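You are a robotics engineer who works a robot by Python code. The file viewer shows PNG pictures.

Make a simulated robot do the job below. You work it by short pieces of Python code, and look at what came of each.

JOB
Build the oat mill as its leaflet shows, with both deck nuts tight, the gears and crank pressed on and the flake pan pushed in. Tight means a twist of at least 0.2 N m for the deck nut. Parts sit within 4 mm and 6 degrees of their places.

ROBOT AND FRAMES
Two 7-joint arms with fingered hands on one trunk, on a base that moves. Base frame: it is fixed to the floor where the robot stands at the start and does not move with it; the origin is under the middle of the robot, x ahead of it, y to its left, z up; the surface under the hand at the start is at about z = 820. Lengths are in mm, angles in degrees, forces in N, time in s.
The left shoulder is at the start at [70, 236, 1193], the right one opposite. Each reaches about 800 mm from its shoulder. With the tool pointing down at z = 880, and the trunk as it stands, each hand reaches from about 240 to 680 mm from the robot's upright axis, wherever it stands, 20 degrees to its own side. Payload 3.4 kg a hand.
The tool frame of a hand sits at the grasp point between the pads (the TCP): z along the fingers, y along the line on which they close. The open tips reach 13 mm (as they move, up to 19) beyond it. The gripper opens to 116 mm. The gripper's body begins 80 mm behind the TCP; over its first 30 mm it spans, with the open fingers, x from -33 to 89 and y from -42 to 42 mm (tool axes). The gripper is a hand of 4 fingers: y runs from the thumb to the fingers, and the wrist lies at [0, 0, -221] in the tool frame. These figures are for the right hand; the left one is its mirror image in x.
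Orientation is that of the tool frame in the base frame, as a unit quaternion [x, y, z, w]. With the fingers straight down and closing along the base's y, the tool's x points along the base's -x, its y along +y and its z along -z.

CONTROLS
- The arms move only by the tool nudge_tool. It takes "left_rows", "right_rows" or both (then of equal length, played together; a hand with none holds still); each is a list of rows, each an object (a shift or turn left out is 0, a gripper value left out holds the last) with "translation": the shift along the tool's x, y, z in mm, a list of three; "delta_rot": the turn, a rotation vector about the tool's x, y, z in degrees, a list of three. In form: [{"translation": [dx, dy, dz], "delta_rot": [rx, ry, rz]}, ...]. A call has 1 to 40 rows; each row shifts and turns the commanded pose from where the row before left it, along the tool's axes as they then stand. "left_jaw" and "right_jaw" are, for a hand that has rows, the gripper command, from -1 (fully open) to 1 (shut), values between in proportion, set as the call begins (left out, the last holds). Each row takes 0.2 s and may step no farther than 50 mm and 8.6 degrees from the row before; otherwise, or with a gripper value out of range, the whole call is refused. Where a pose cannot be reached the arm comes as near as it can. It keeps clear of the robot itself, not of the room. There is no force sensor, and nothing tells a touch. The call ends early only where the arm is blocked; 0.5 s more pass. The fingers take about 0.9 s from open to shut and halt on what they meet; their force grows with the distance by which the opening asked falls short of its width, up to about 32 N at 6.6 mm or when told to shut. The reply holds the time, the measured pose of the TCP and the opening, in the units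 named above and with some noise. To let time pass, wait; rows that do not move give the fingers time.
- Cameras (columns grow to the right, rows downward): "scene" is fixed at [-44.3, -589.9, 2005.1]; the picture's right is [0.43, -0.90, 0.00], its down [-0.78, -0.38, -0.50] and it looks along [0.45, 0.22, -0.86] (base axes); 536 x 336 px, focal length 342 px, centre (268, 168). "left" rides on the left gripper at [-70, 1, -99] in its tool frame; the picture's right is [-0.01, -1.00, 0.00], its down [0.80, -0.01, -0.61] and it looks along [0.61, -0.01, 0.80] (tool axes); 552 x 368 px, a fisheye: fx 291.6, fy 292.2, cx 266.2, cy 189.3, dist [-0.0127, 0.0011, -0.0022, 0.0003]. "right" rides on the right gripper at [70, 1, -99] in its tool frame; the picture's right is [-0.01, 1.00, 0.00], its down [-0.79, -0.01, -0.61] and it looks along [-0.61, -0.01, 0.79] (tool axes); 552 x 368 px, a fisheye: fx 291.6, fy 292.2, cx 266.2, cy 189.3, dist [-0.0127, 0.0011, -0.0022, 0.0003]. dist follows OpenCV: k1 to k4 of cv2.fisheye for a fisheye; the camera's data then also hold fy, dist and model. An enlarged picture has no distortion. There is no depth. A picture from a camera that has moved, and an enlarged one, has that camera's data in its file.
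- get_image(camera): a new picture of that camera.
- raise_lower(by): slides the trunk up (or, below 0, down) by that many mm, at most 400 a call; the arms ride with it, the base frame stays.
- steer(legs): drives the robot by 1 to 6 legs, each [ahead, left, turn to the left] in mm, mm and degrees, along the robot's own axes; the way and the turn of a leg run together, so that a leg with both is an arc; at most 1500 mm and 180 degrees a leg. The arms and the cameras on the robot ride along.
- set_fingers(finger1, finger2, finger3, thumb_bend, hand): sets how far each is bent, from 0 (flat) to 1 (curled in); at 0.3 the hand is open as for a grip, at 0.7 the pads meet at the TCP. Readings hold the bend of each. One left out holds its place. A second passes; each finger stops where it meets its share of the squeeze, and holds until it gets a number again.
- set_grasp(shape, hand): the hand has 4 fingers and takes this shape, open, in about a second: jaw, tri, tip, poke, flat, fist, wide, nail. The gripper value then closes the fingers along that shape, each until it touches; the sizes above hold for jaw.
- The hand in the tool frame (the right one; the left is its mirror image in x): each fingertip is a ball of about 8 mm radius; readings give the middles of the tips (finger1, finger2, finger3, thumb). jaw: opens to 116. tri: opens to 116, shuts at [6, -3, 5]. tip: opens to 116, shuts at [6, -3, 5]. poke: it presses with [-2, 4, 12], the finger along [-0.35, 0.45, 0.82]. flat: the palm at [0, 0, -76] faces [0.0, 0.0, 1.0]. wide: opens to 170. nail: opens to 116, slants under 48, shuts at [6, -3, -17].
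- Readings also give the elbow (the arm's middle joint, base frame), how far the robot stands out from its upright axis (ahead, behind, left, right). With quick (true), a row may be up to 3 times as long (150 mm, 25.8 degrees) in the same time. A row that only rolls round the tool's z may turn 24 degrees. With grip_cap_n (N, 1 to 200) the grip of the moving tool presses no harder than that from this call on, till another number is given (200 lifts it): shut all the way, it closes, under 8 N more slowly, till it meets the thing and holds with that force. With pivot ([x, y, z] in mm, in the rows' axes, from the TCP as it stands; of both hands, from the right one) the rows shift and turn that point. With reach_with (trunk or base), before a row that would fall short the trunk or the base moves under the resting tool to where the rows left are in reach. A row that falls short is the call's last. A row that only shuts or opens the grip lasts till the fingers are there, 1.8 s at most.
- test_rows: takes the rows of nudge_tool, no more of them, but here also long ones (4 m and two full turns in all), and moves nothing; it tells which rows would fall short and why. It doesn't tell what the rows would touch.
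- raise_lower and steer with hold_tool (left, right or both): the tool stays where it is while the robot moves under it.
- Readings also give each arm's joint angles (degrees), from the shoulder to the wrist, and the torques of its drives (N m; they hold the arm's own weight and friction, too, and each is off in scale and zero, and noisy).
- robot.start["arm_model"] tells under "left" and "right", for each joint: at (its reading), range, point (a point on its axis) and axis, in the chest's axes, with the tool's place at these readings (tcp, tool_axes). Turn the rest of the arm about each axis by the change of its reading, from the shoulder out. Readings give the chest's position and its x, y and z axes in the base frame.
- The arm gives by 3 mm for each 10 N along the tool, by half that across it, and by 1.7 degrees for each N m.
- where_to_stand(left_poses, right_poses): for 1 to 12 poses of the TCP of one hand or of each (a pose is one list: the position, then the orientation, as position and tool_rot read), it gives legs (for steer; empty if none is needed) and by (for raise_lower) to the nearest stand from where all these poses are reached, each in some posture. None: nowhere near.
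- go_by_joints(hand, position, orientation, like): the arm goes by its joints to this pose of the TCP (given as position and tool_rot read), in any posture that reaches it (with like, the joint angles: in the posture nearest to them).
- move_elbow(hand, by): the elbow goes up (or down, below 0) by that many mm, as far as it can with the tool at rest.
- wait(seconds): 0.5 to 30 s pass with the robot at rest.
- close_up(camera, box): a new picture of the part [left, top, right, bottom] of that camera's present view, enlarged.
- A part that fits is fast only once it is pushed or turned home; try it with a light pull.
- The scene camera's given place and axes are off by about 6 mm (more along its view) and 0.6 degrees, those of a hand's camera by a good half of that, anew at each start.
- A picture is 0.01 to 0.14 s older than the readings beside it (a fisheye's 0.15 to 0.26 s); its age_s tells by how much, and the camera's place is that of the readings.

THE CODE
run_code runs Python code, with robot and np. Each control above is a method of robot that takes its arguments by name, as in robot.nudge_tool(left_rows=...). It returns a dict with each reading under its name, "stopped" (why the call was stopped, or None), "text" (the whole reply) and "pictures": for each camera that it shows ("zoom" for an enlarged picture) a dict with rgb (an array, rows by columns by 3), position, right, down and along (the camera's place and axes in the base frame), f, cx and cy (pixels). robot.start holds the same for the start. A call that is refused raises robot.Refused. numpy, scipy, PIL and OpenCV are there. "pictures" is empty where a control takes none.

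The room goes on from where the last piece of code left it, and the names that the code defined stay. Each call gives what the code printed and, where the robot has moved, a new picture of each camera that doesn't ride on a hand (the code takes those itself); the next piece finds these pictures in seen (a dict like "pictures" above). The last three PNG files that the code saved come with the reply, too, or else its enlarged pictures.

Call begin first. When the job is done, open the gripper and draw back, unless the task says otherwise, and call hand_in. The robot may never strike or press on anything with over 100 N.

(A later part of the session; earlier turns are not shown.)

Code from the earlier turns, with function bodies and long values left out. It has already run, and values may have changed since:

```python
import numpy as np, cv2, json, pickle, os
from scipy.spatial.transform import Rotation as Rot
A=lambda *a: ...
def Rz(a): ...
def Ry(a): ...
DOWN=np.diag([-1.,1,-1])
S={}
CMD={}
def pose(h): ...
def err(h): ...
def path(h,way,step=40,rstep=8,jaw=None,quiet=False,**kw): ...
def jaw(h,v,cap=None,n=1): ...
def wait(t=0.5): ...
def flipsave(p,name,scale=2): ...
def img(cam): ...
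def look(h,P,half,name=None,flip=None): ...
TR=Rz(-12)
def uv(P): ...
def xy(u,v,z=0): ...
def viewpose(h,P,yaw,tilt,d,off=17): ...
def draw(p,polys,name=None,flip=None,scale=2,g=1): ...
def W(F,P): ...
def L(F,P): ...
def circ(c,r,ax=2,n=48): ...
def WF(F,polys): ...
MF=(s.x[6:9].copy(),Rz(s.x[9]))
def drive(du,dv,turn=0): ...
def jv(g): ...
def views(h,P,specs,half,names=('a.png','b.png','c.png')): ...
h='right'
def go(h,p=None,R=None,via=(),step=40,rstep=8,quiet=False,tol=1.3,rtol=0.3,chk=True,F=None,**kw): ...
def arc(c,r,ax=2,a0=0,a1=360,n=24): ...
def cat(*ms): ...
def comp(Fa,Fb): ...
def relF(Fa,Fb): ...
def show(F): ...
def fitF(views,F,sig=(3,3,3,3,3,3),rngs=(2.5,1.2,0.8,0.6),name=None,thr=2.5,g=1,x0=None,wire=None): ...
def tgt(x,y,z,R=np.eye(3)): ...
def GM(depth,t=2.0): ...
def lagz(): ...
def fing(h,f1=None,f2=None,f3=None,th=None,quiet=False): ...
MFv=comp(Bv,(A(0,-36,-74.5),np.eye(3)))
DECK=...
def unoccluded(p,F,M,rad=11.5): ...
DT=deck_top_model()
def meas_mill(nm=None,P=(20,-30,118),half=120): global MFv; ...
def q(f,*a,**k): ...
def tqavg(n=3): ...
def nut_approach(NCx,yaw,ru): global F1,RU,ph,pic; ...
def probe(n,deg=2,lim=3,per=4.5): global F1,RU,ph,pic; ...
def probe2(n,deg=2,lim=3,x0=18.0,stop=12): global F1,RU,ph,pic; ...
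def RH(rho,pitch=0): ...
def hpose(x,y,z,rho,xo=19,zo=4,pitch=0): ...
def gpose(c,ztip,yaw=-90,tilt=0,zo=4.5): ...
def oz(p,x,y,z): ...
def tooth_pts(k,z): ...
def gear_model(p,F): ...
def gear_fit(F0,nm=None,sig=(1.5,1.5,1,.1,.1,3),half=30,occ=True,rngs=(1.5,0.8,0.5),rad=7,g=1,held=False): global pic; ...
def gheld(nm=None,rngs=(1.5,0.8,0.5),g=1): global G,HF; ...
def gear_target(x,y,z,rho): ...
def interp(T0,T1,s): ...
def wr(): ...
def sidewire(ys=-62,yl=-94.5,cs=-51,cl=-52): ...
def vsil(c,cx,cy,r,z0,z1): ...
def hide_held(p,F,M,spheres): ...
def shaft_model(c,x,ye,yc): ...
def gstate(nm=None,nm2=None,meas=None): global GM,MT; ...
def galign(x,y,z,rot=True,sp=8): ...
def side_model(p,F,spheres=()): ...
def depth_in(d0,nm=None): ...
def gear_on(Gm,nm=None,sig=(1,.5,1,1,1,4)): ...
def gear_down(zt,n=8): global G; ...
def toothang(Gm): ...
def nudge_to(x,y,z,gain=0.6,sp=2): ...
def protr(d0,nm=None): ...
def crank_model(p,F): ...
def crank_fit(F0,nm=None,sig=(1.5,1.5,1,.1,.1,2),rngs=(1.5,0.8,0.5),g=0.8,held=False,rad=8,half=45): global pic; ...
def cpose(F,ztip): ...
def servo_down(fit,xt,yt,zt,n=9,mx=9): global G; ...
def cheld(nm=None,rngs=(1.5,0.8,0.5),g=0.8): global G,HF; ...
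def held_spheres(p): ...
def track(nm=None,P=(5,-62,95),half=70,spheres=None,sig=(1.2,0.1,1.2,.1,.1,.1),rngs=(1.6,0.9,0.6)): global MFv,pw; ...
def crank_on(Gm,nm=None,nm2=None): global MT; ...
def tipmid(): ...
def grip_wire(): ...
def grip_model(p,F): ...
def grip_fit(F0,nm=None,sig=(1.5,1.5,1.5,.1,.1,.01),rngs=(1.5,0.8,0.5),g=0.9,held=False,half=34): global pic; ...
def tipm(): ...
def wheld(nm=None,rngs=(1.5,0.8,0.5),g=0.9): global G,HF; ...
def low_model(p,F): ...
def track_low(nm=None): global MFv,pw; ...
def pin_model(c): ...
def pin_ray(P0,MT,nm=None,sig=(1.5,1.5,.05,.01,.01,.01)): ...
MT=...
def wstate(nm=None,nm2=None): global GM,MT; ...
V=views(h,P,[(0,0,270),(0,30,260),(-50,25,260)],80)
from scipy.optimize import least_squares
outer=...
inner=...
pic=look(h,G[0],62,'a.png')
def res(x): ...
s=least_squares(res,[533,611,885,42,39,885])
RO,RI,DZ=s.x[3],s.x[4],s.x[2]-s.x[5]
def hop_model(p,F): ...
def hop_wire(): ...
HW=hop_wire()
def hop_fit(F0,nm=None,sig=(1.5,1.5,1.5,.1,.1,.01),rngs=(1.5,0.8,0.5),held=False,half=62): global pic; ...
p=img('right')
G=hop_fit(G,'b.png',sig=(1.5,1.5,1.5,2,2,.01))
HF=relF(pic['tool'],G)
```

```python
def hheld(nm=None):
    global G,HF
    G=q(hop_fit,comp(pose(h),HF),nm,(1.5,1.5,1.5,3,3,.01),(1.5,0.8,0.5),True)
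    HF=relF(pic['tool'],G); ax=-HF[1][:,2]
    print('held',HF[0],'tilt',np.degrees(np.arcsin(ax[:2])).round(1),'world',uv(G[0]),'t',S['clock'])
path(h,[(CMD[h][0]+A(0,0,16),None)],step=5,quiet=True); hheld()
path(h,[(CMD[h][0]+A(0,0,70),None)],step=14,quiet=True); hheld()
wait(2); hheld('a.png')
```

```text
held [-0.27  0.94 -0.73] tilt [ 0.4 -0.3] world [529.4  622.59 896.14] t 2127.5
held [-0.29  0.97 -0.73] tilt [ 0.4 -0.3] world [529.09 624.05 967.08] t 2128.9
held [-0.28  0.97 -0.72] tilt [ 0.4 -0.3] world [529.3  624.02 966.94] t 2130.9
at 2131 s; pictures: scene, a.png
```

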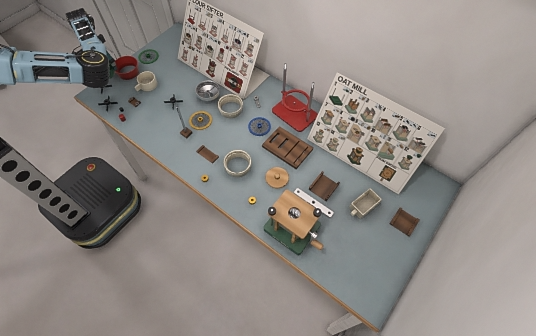

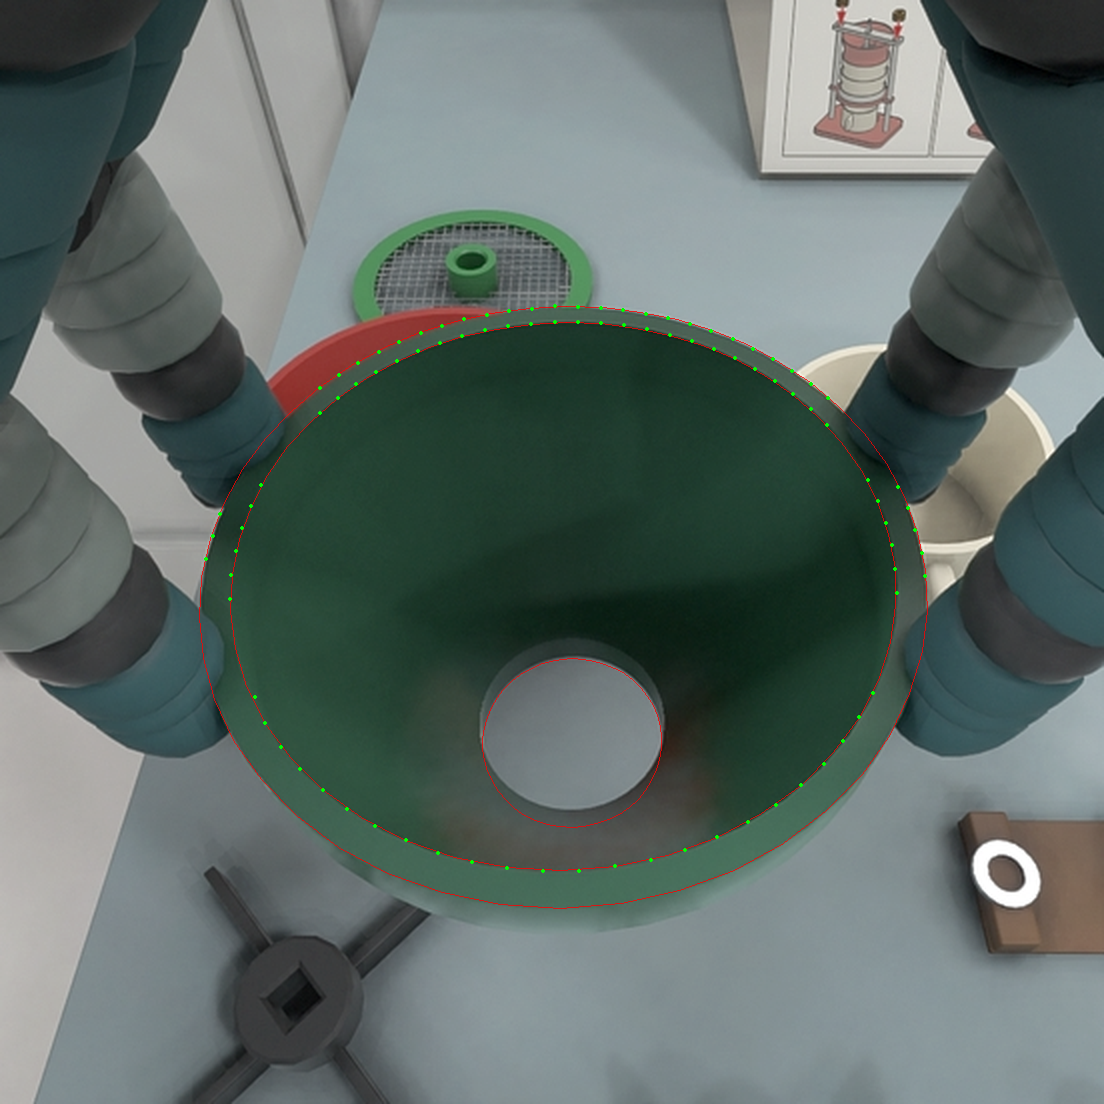

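```python
go(h,xy(470,490,1170),TR@DOWN,via=[(xy(520,615,1100),TR@DOWN)],step=25)
hheld()
drive(-5,-300,0.4); drive(0,-300); hheld()
```

```text
right at [ 469.91  490.42 1170.  ] err [-0.09  0.42  0.  ] rot [-0.25 -0.2   0.07] gap 75.3 q [  78   68  -60  129   98 -107  -29] elb [ 300.  252. 1296.]
held [-0.42  0.95 -0.69] tilt [ 0.5 -0.3] world [ 470.23  491.49 1170.93] t 2136.0
robot uv [105.83 433.27] -12.0 stands out [409.0, 263.0, 577.0, 551.0] right [ 464.95  190.53 1169.1 ] left [ 408.47  795.31 1239.2 ]
robot uv [105.65 122.95] -12.3 stands out [409.0, 263.0, 577.0, 551.0] right [ 465.08 -118.9  1169.6 ] left [ 408.97  487.07 1238.4 ]
held [-0.43  0.95 -0.69] tilt [ 0.5 -0.3] world [ 464.75 -117.09 1169.94] t 2143.0
at 2143 s; pictures: scene, 3668_zoom.png, 3673_zoom.png
```

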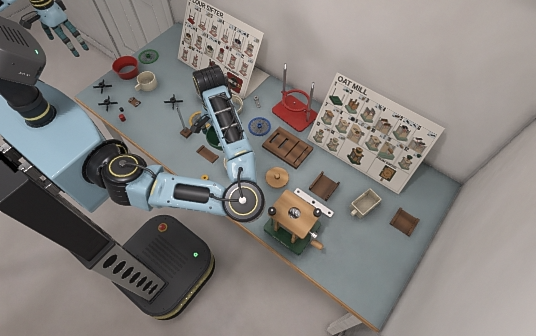

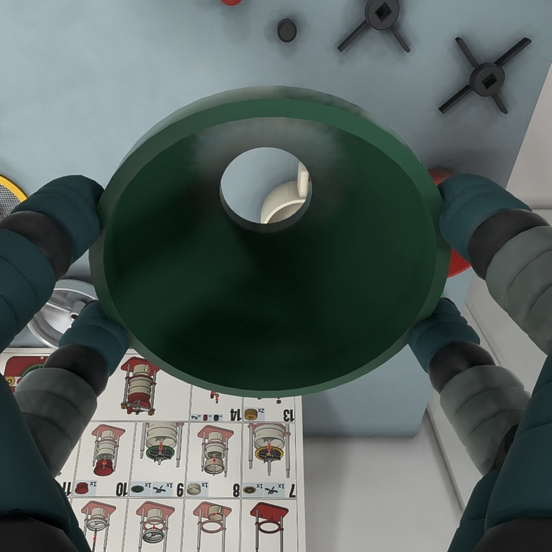

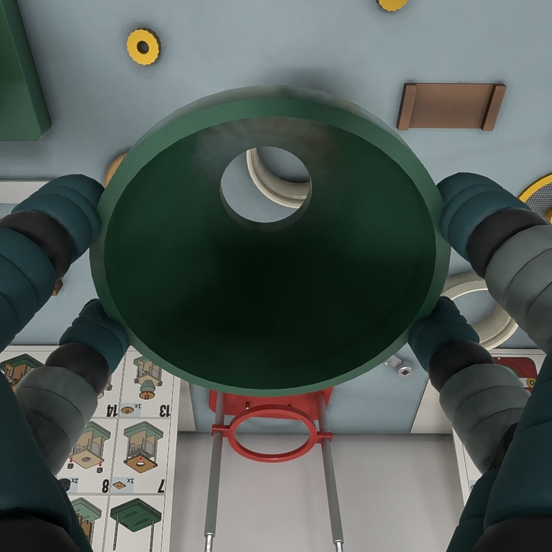

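```python
drive(-3,-275,0.3); hheld()
go(h,W(MF,[0,0,255]),MF[1]@DOWN,step=25)
p=meas_mill('a.png',P=(0,0,118),half=110); print(show(relF(MF,MFv)))
```

```text
robot uv [ 100.43 -143.97] -12.5 stands out [409.0, 263.0, 577.0, 551.0] right [ 460.18 -387.29 1169.2 ] left [ 405.98  217.36 1237.8 ]
held [-0.43  0.94 -0.69] tilt [ 0.5 -0.3] world [ 460.61 -386.47 1169.88] t 2146.3
right at [ 470.   -399.82 1105.5 ] err [1.17 0.17 0.31] rot [-0.11  0.01  0.14] gap 75.0 q [ 69  72 -64 129  89 -99 -35] elb [ 274. -631. 1281.]
fit [-1.27 -0.11 -0.15 -0.   -0.02 -0.39] sd [0.03 0.05 0.12 0.05 0.05 0.05] inl 98 / 182
[-1.23 -0.11 -0.15] [-0.   -0.02 -0.39]
at 2150 s; pictures: scene, a.png
```

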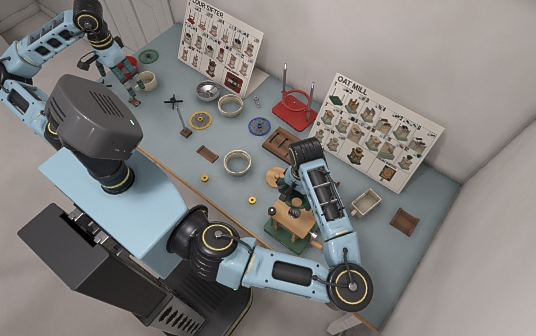

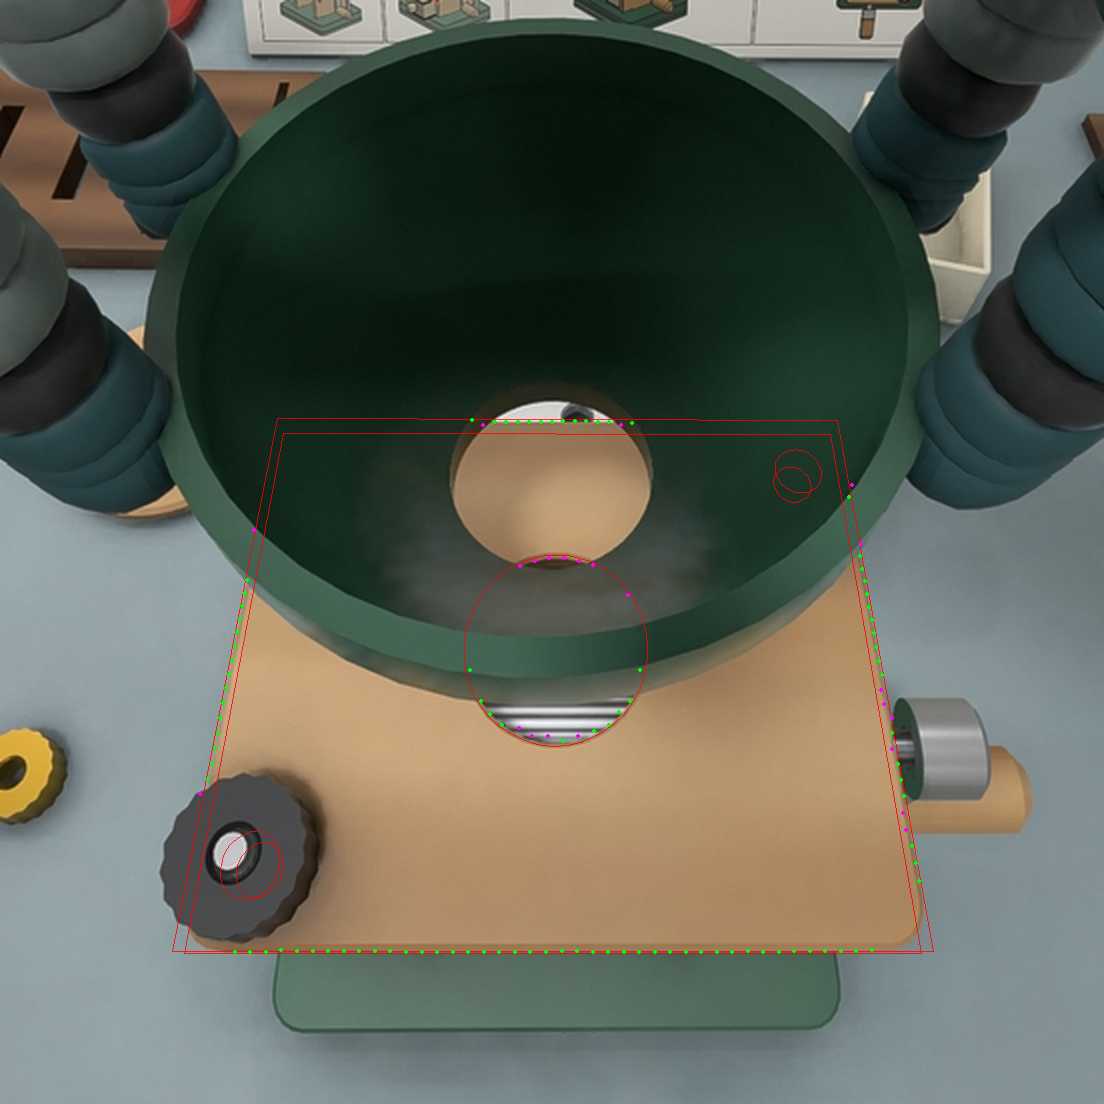

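```python
def hide_disc(p,F,M,Gp,zs,R):
    P,T=M; Q=L(Gp,W(F,P)); c=L(Gp,p['position']); keep=np.ones(len(P),bool)
    for z,r in zip(zs,R):
        t=(z-c[2])/(Q[:,2]-c[2]); X=c+(Q-c)*t[:,None]; keep&=np.hypot(X[:,0],X[:,1])>r
    return P[keep],T[keep]
def deck_track(nm=None,zs=(0,-10),R=(46.5,46.5)):
    global MT,MFv
    p=look(h,W(MF,(-15,0,118)),105); F0=comp(MFv,(A(0,0,118),np.eye(3))); Gp=comp(p['tool'],HF)
    M=hide_disc(p,F0,unoccluded(p,F0,DT,rad=9),Gp,zs,R)
    M=hide_held(p,F0,M,[(W(MF,(-42,60,128)),17),(W(MF,(42,-60,128)),17)])
    Dv=fitF([(p,M)],F0,sig=(1.5,1.5,0.5,.05,.05,.5),rngs=(2,1.2,0.8,0.6),name=nm,wire=DECK)
    MFv=comp(Dv,(A(0,0,-118),np.eye(3))); MT=relF(p['tool'],MFv)
HH=60.4
def hstate(nm=None):
    global GM
    q(hheld); deck_track(nm); GM=relF(MT,HF); ax=GM[1][:,2]
    print('spout at',W(GM,(0,0,-HH)).round(2),'lean',np.degrees(np.arcsin(ax[:2])).round(1),'held',HF[0],'err',err(h)[0]@MF[1])
path(h,[(CMD[h][0]+A(0,0,-45),None)],step=12,quiet=True); hstate()
def halign(z,gain=0.6,rot=True,sp=4):
    s=W(GM,(0,0,-HH)); ax=GM[1][:,2]; w=np.cross(ax,[0,0,1]) if rot else np.zeros(3)
    Rw=Rot.from_rotvec(MF[1]@w*0.8).as_matrix(); piv=W(MF,s)
    d=A(-s[0]*gain,-s[1]*gain,z-s[2])
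    path(h,[(piv+Rw@(CMD[h][0]-piv)+MF[1]@d,Rw@CMD[h][1])],step=sp,quiet=True)
halign(130,0.8); hstate('a.png')
```

```text
fit [-0.09 -0.07 -0.39 -0.   -0.    0.02] sd [0.04 0.06 0.14 0.05 0.05 0.06] inl 62 / 68
spout at [  1.17  -0.06 150.46] lean [0.4 0.5] held [-0.41  0.96 -0.76] err [ 0.14 -0.76 -1.09]
fit [ 1.26 -0.11  0.04  0.    0.   -0.02] sd [0.04 0.07 0.15 0.05 0.05 0.06] inl 53 / 60
spout at [  0.49   0.2  128.69] lean [-0.   0.3] held [-0.4   0.95 -0.8 ] err [ 1.45 -0.8  -2.12]
at 2154 s; pictures: scene, a.png
```

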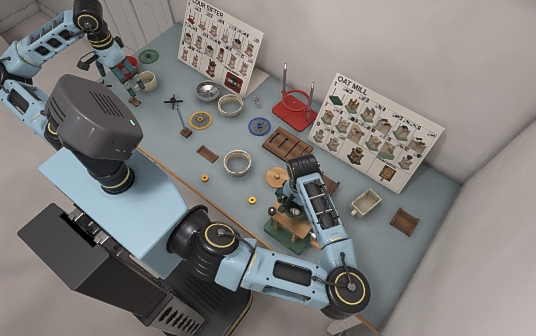

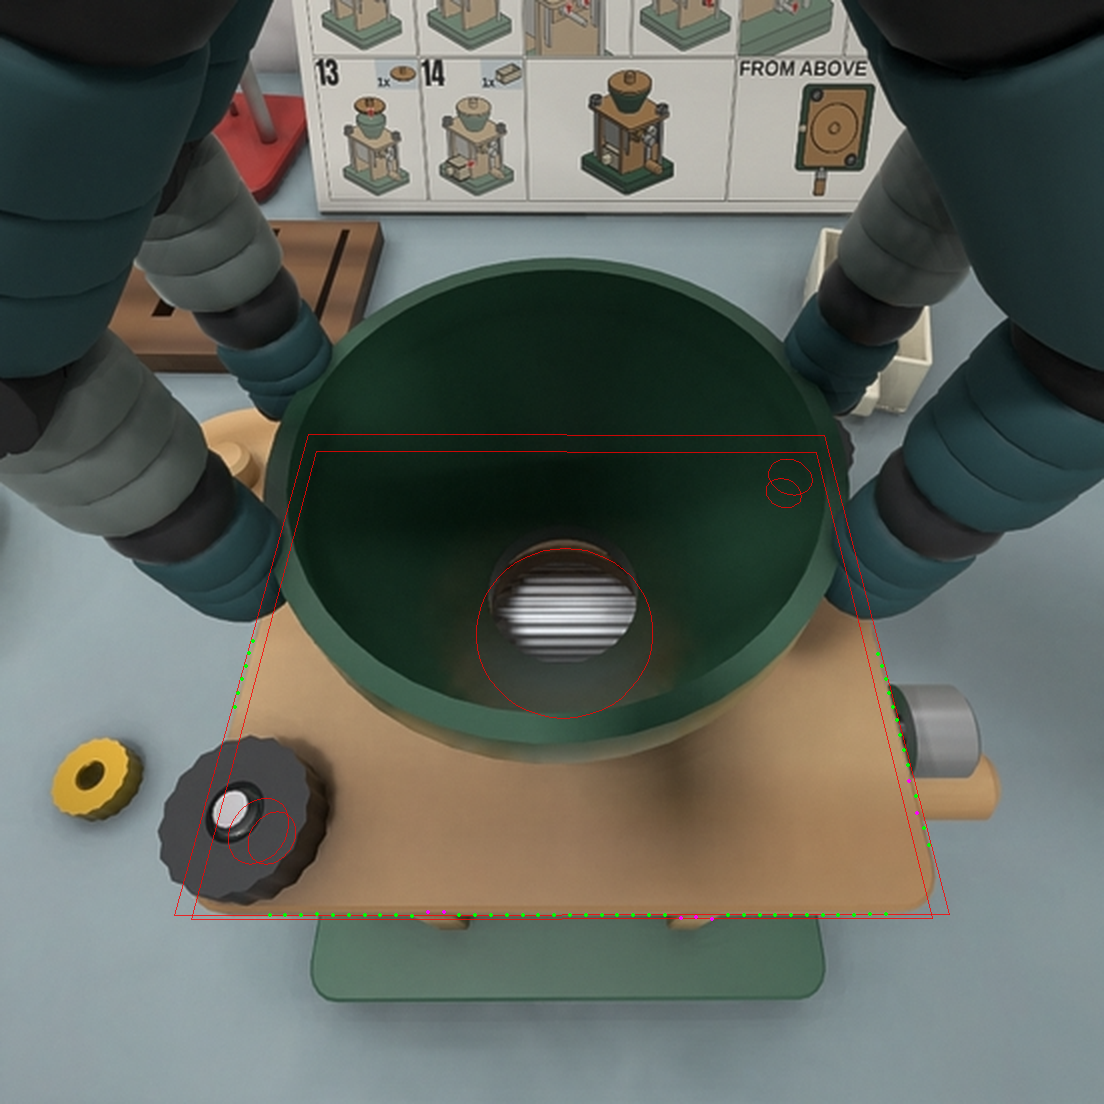

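```python
halign(121,0.6,sp=3); hstate()
for i in range(8):
    s=W(GM,(0,0,-HH)); halign(s[2]-2.2,0.5,rot=False,sp=2); hstate('a.png')
    if lagz()>2.6 or HF[0][2]<-1.6: break
```

```text
fit [-0.87 -0.41  0.31  0.    0.    0.2 ] sd [0.04 0.08 0.15 0.05 0.05 0.07] inl 48 / 57
spout at [  0.44   0.04 122.02] lean [-0.1 -0.4] held [-0.41  0.96 -0.77] err [-0.31 -0.95 -0.53]
fit [ 0.59  0.29 -0.2   0.    0.   -0.  ] sd [0.04 0.08 0.16 0.05 0.05 0.06] inl 53 / 57
spout at [ -0.14   0.6  119.83] lean [ 0.  -0.5] held [-0.41  0.96 -0.78] err [ 0.97  0.41 -0.83]
fit [-0.61  0.26  0.16  0.    0.   -0.12] sd [0.04 0.08 0.15 0.05 0.05 0.06] inl 48 / 57
spout at [  0.81   1.25 116.98] lean [-0.1 -0.4] held [-0.43  1.04 -0.86] err [ 0.7   0.67 -1.73]
fit [ 0.93 -0.31  0.5   0.    0.    0.08] sd [0.04 0.08 0.16 0.05 0.05 0.06] inl 50 / 56
spout at [  0.25   0.04 115.2 ] lean [-0.1 -0.4] held [-0.46  1.06 -0.77] err [ 1.84 -0.8  -0.33]
fit [-0.27  0.3  -0.68 -0.   -0.   -0.08] sd [0.06 0.22 0.45 0.05 0.05 0.06] inl 46 / 55
spout at [ -0.64  -0.67 112.  ] lean [-0.4 -0.5] held [-0.51  0.61 -0.78] err [-0.04 -0.48 -1.73]
fit [-0.77  0.73  0.22  0.    0.    0.04] sd [0.04 0.1  0.19 0.05 0.05 0.06] inl 52 / 55
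spout at [ -0.01  -0.74 111.48] lean [-0.1 -0.6] held [-0.56  0.13 -0.82] err [-0.51  0.9  -0.03]
fit [ 0.   -0.34 -0.12 -0.    0.    0.  ] sd [0.04 0.1  0.19 0.05 0.05 0.07] inl 49 / 55
spout at [  0.25  -0.67 111.04] lean [ 0.2 -0. ] held [-0.57 -0.05 -1.03] err [1.23 1.5  1.27]
fit [-0.04  0.06 -0.12  0.    0.    0.06] sd [0.04 0.1  0.19 0.05 0.05 0.06] inl 51 / 55
spout at [  0.32  -0.72 111.08] lean [0.1 0. ] held [-0.51 -0.23 -1.28] err [1.41 1.38 3.17]
at 2162 s; pictures: scene, a.png
```

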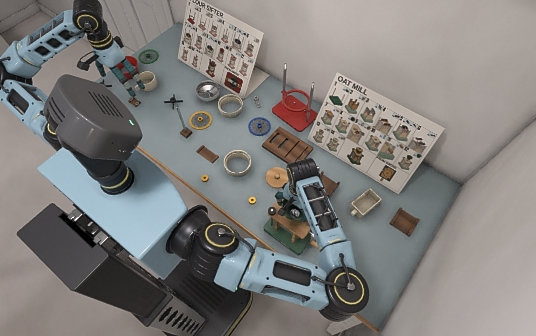

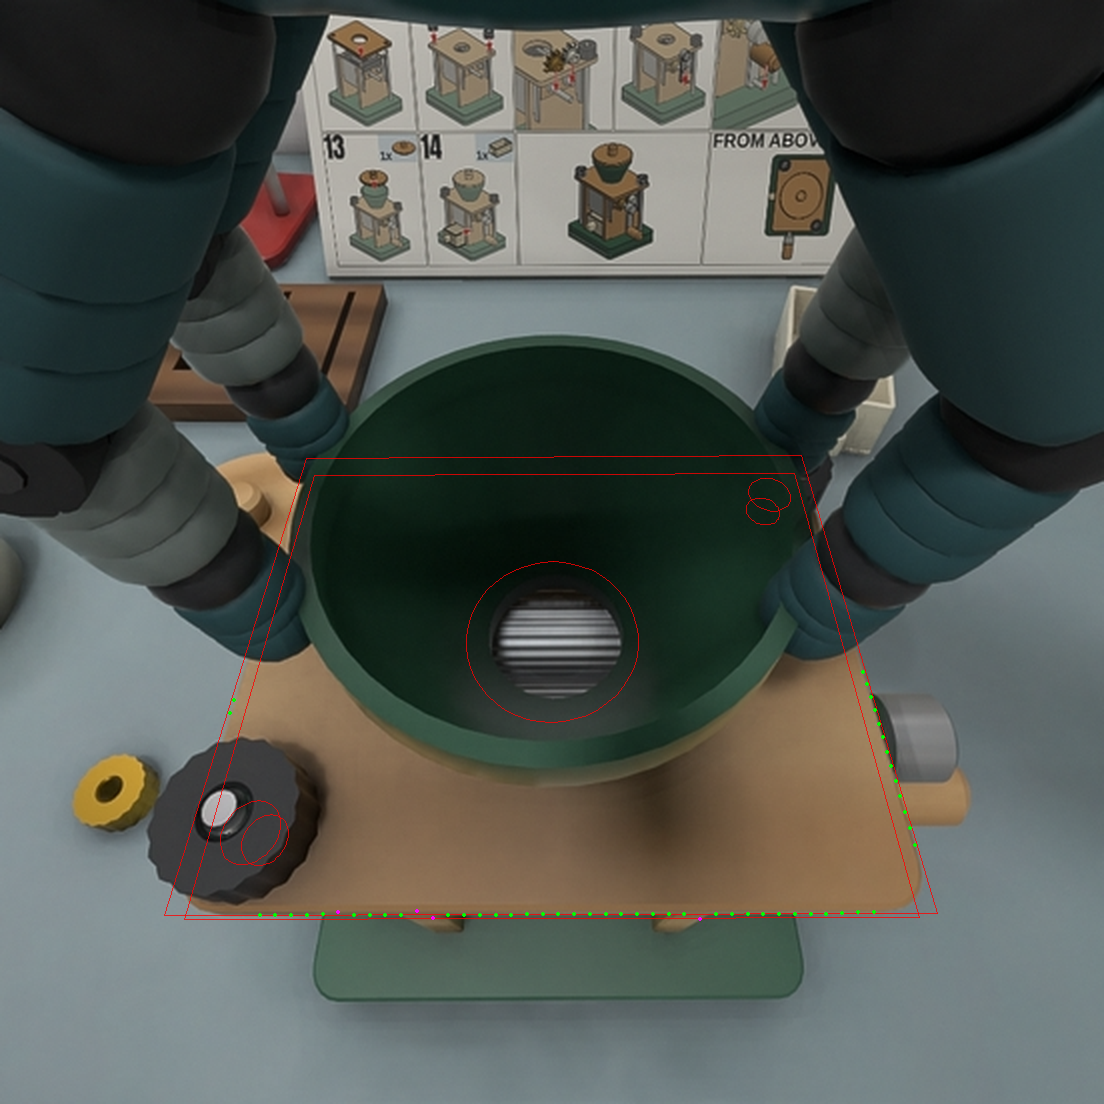

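```python
print(S['right_fingertips'],S['right_bend'],S['right_finger_gap'])
wait(0.5); hheld('a.png'); print(S['right_fingertips'])
```

```text
[[19.5, 46.2, 4.5], [-18.4, 46.3, 5.1], [-18.9, -46.1, 4.3], [18.7, -43.1, 5.6]] [0.44, 0.44, 0.44, 0.45] 73.1
held [-0.53 -0.39 -1.49] tilt [ 0.6 -0.5] world [ 468.13 -400.49 1021.44] t 2162.6
[[19.2, 44.6, 5.3], [-18.4, 46.3, 5.1], [-19.6, -47.3, 3.7], [18.7, -43.1, 5.6]]
at 2163 s; pictures: scene, a.png
```

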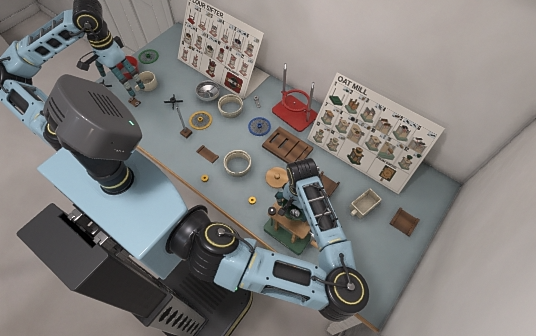

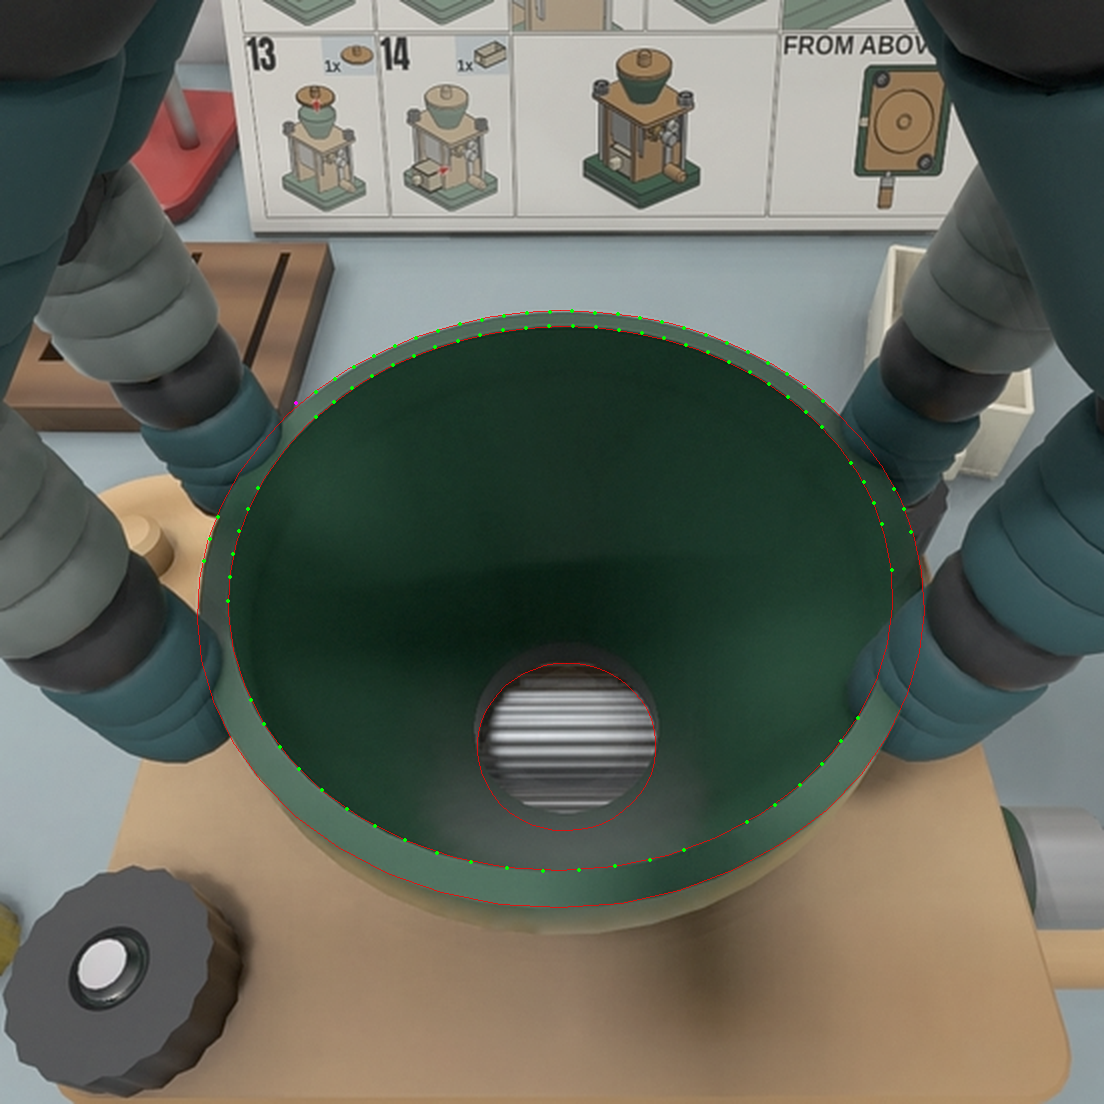

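```python
fing(h,th=0.425); hheld('a.png')
fing(h,th=0.40); hheld('b.png')
```

```text
right bend [0.45, 0.45, 0.42, 0.4] tips [[19.4, 44.2, 5.2], [-19.5, 44.0, 4.2], [-19.1, -48.9, 4.1], [19.5, -50.4, 5.0]] gap 79.3
held [-0.3  -2.2  -2.08] tilt [ 0.7 -0.8] world [ 468.42 -401.19 1021.68] t 2163.4
right bend [0.45, 0.45, 0.42, 0.41] tips [[19.4, 44.2, 5.2], [-19.5, 44.0, 4.2], [-19.0, -48.8, 3.2], [18.0, -51.9, 3.6]] gap 81.2
held [-0.25 -2.56 -2.5 ] tilt [ 0.8 -0.9] world [ 468.3  -401.2  1021.68] t 2164.3
at 2164 s; pictures: scene, a.png, b.png
```

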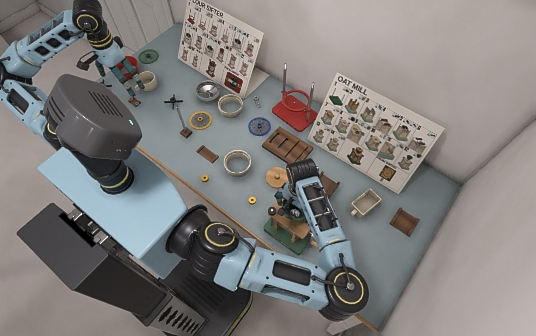

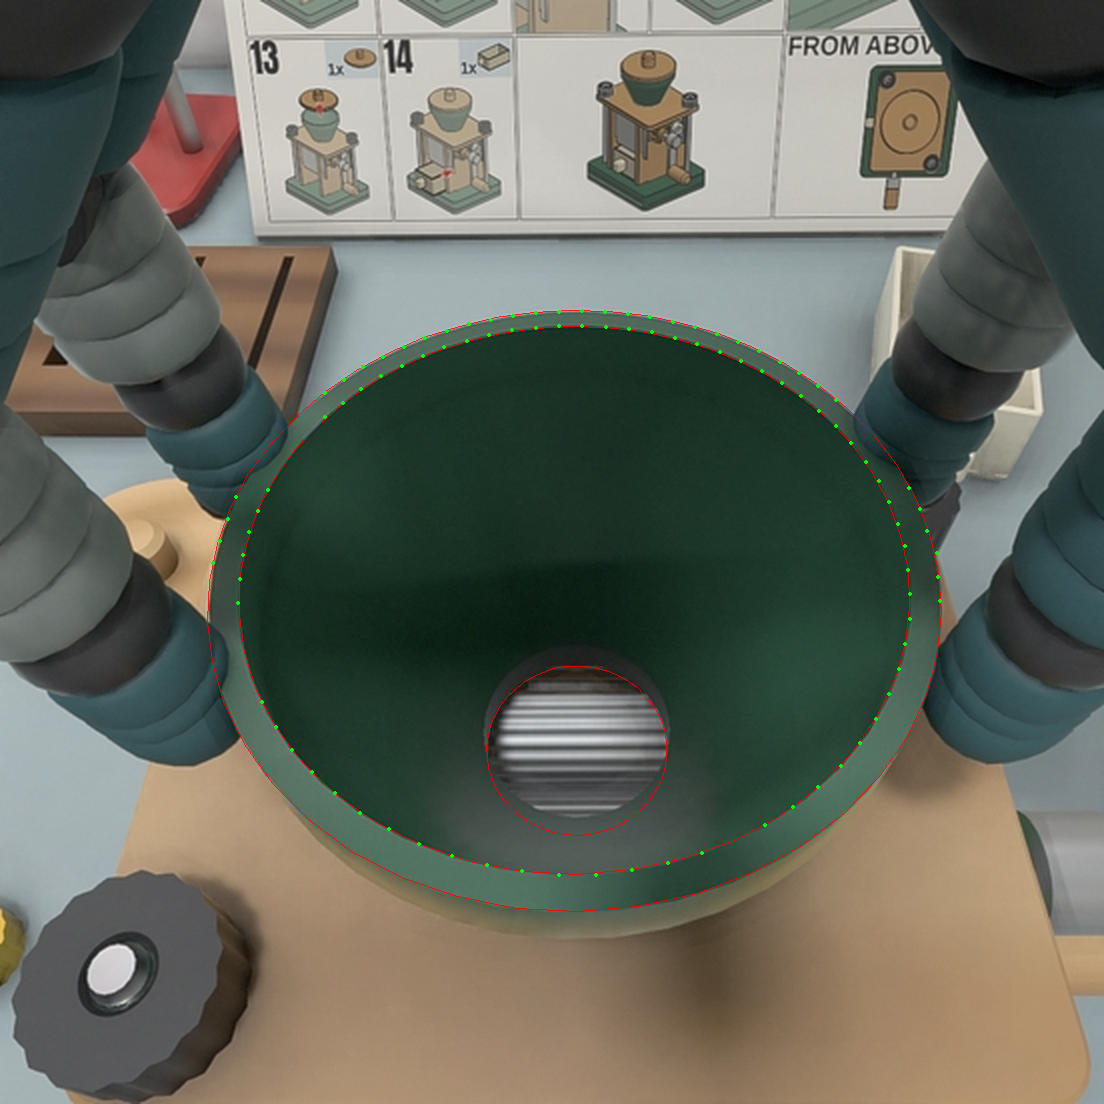

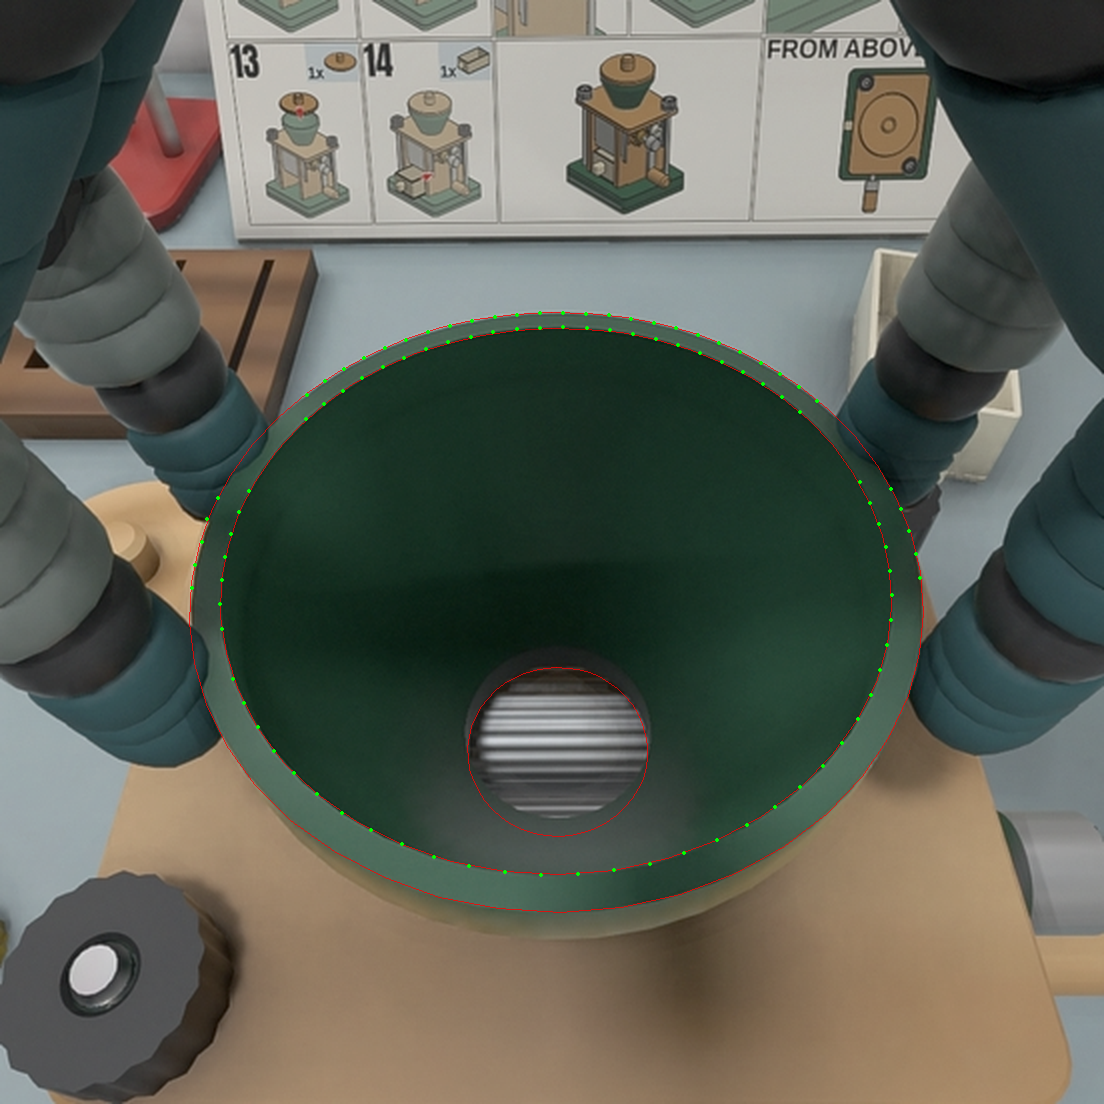

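```python
path(h,[(CMD[h][0]+A(0,0,1.5),None)],step=2,quiet=True)
fing(h,f1=0.39,f2=0.39,f3=0.38,th=0.38); 
jaw(h,-1,cap=200)
path(h,[(CMD[h][0]+A(0,0,60),None)],step=12,quiet=True)
G=hop_fit(G,'a.png',sig=(1.5,1.5,1.5,3,3,.01)); print('hopper rim in mill',show(relF(MF,G)))
V=views(h,W(MF,(0,0,135)),[(55,40,250)],80,names=('b.png',))
draw(V[0],(WF(G,HW),WF(tgt(0,0,118),DECK)),'c.png')
```

```text
right bend [0.39, 0.39, 0.38, 0.38] tips [[19.0, 53.1, 4.7], [-18.8, 53.0, 4.6], [-18.9, -54.8, 4.5], [18.2, -54.2, 5.0]] gap 92.1
right gap 115.7 tips [[18.6, 65.3, 5.1], [-19.4, 66.3, 3.3], [-20.1, -65.7, 4.2], [17.9, -66.5, 4.9]]
fit [ 0.17  0.92 -0.04  0.   -0.1  -0.  ] sd [0.06 0.06 0.14 0.21 0.2  0.01] inl 120 / 120
hopper rim in mill [ -0.37  -0.29 171.45] [0.04 0.05 0.13]
right at [ 411.19 -481.94 1075.8 ] err [ 0.66  0.16 -0.99] rot [ 0.05 -0.2  -0.07] gap 115.7 q [  73  125  -94  134  123  -47 -156] elb [  42. -620. 1347.]
at 2171 s; pictures: scene, a.png, b.png, c.png
```

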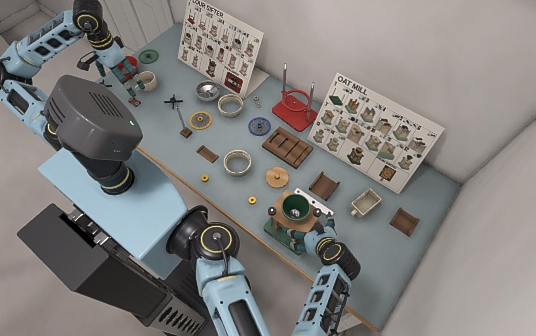

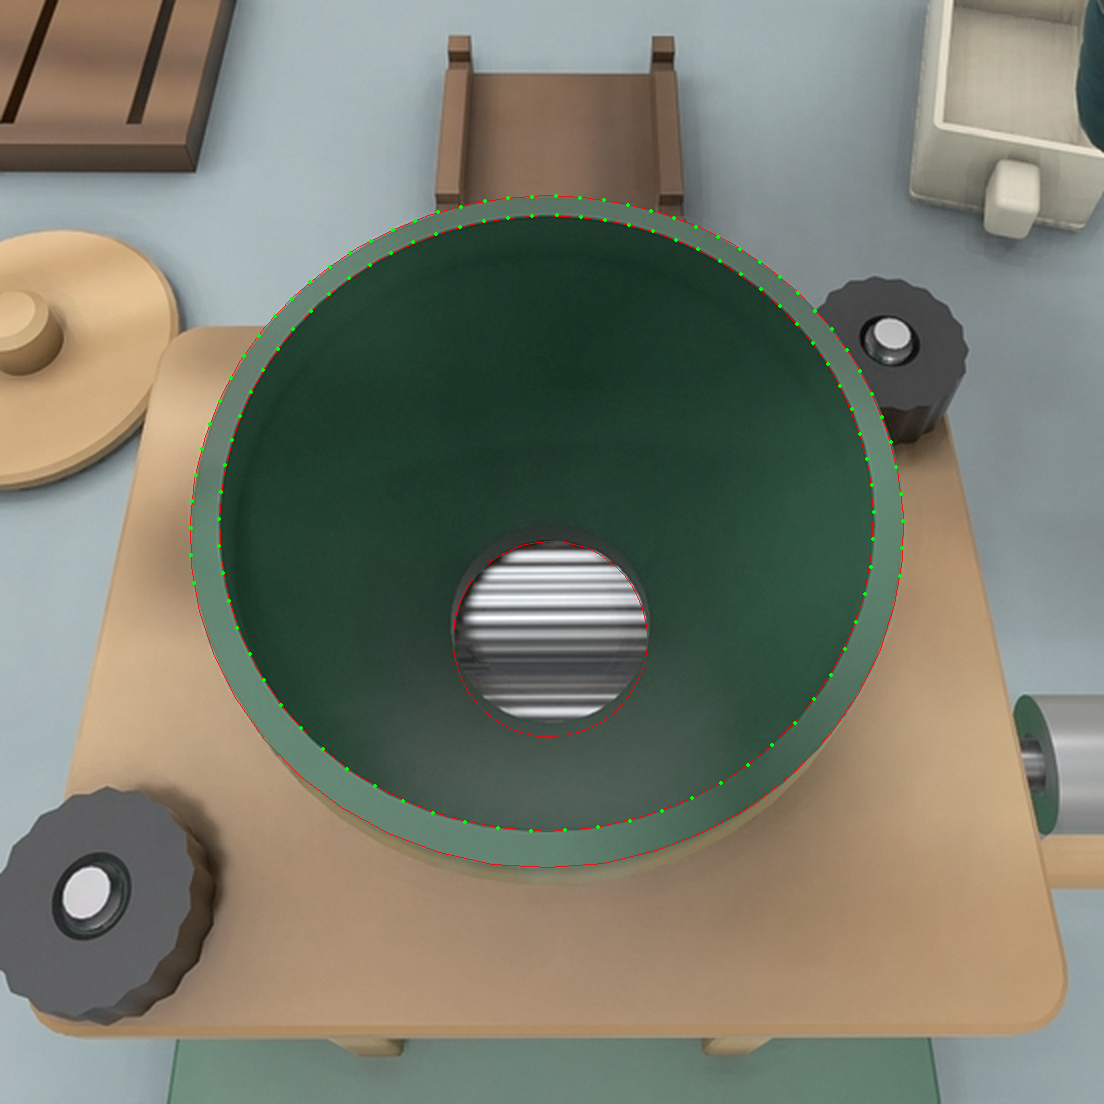

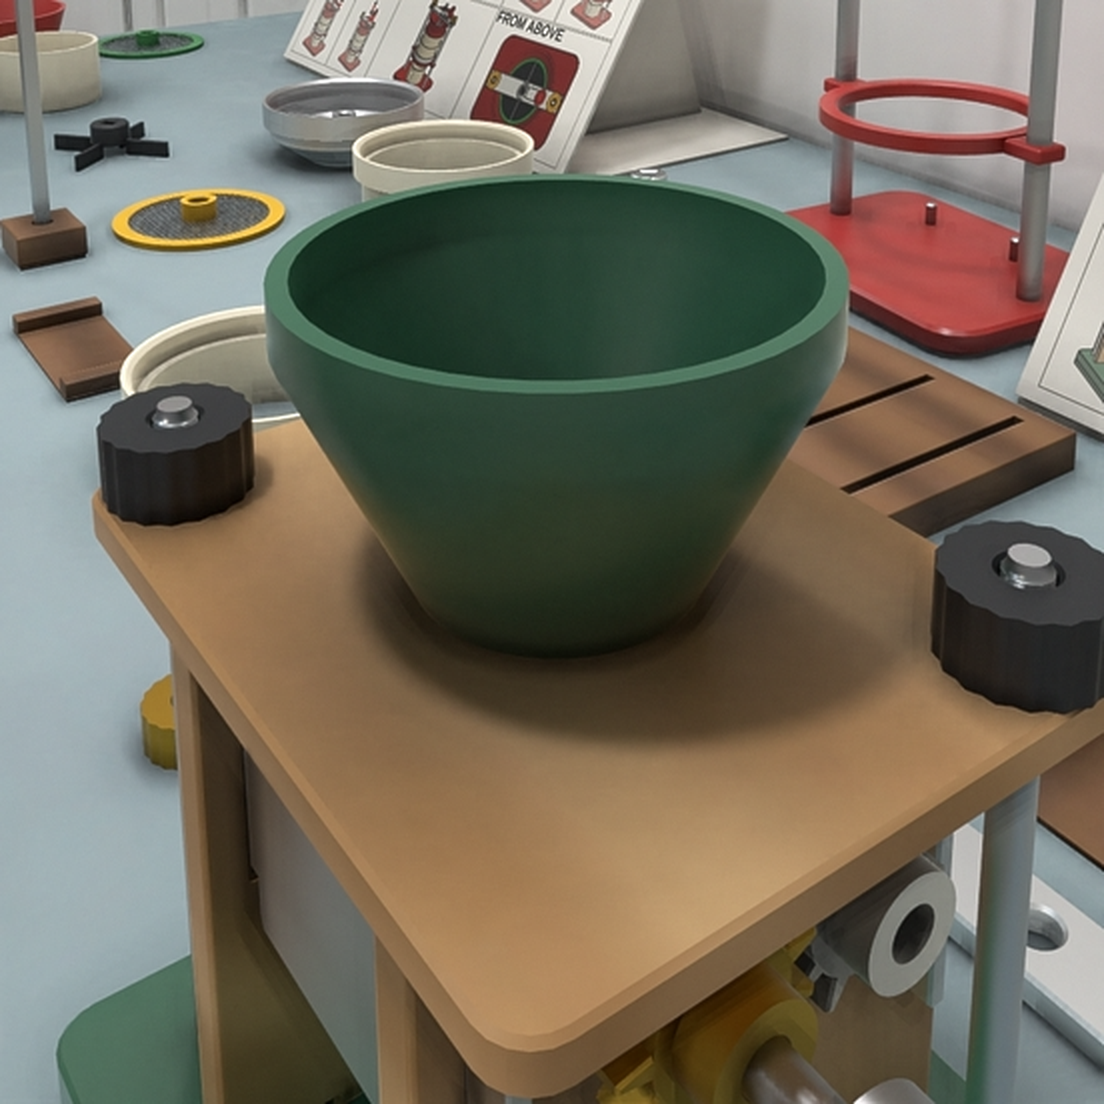

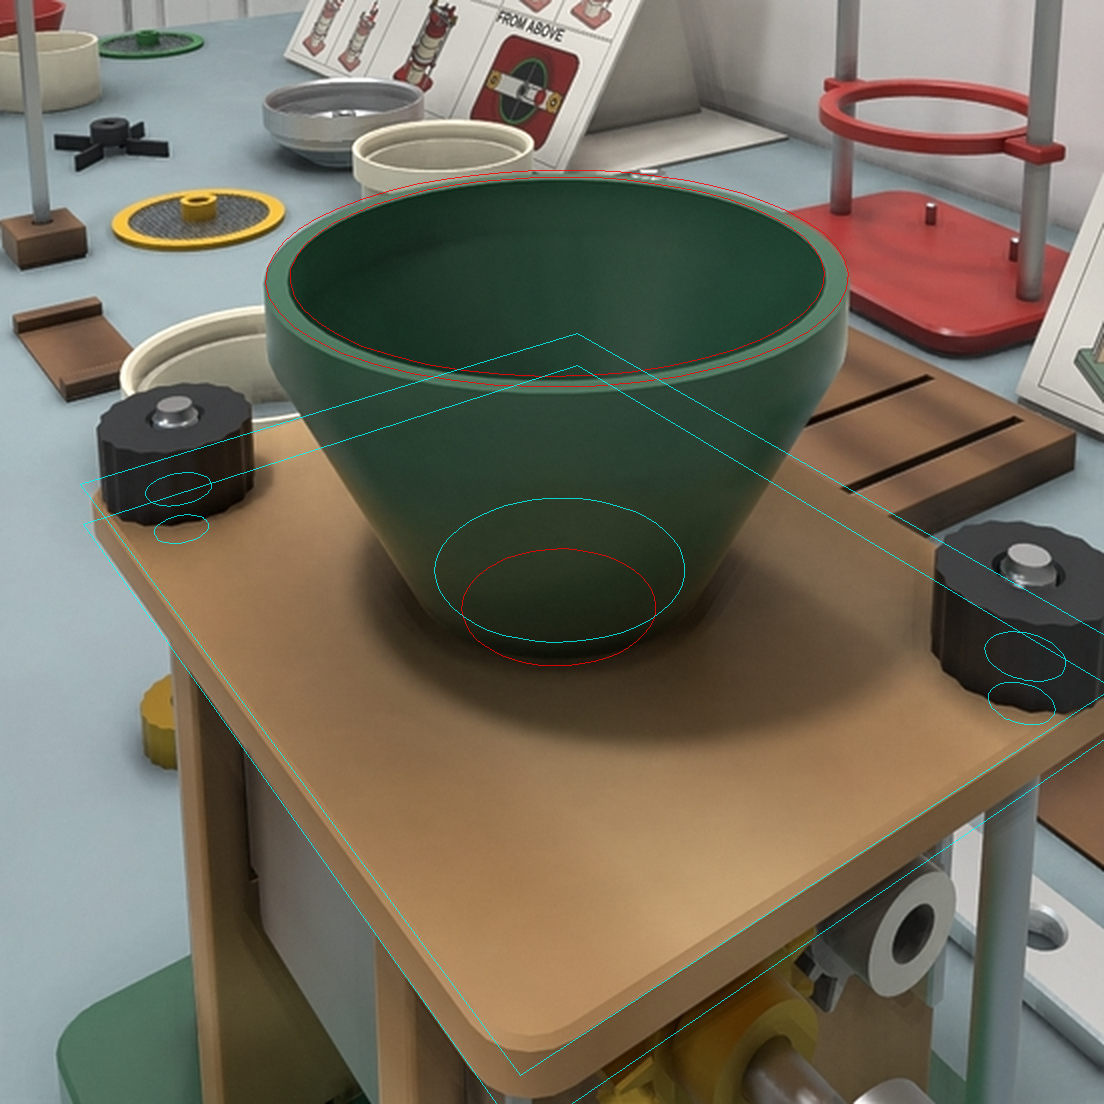

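```python
go(h,xy(470,-430,1130),TR@DOWN,via=[(xy(420,-480,1120),TR@Rz(45)@Ry(-28)@DOWN)])
print(S[h+'_joint angles'])
go(h,xy(570,-230,1110),TR@DOWN)
P=xy(620,-230,832)
for sp in [(0,0,230),(-40,30,240),(-70,45,240)]:
    pp,R=viewpose(h,P,*sp); print(sp,uv(pp), 'cam',uv(pp+R@A(70,1,-99)),'wrist',uv(pp+R@A(0,0,-221)))
V=views(h,P,[(0,0,250)],65)
```

```text
right at [ 470.45 -429.37 1129.1 ] err [ 0.45  0.63 -0.9 ] rot [ 0.11 -0.01 -0.17] gap 115.7 q [  59   75  -48  128   91 -104  -40] elb [ 256. -638. 1274.]
[58.7, 74.8, -48.2, 128.0, 90.9, -103.7, -39.5]
right at [ 570.54 -230.72 1108.9 ] err [ 0.54 -0.72 -1.1 ] rot [ 0.11 -0.01 -0.17] gap 115.7 q [  77   29  -71   97   80 -104  -25] elb [ 418. -490. 1265.]
(0, 0, 230) [ 608.8  -229.47  948.18] cam [ 538.8  -228.47 1047.18] wrist [ 608.8  -229.47 1169.18]
(-40, 30, 240) [ 562.53 -181.    933.36] cam [ 478.81 -109.45  984.09] wrist [ 477.88 -109.97 1124.75]
(-70, 45, 240) [ 586.64 -136.59  910.36] cam [546.71 -23.96 930.86] wrist [ 533.19   10.25 1066.63]
right at [ 602.09 -230.56  966.6 ] err [ 0.35 -1.22 -0.3 ] rot [-0.14 -0.22 -0.17] gap 115.7 q [ 67  25 -80  83  69 -88 -33] elb [ 410. -468. 1212.]
at 2184 s; pictures: scene, a.png
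```

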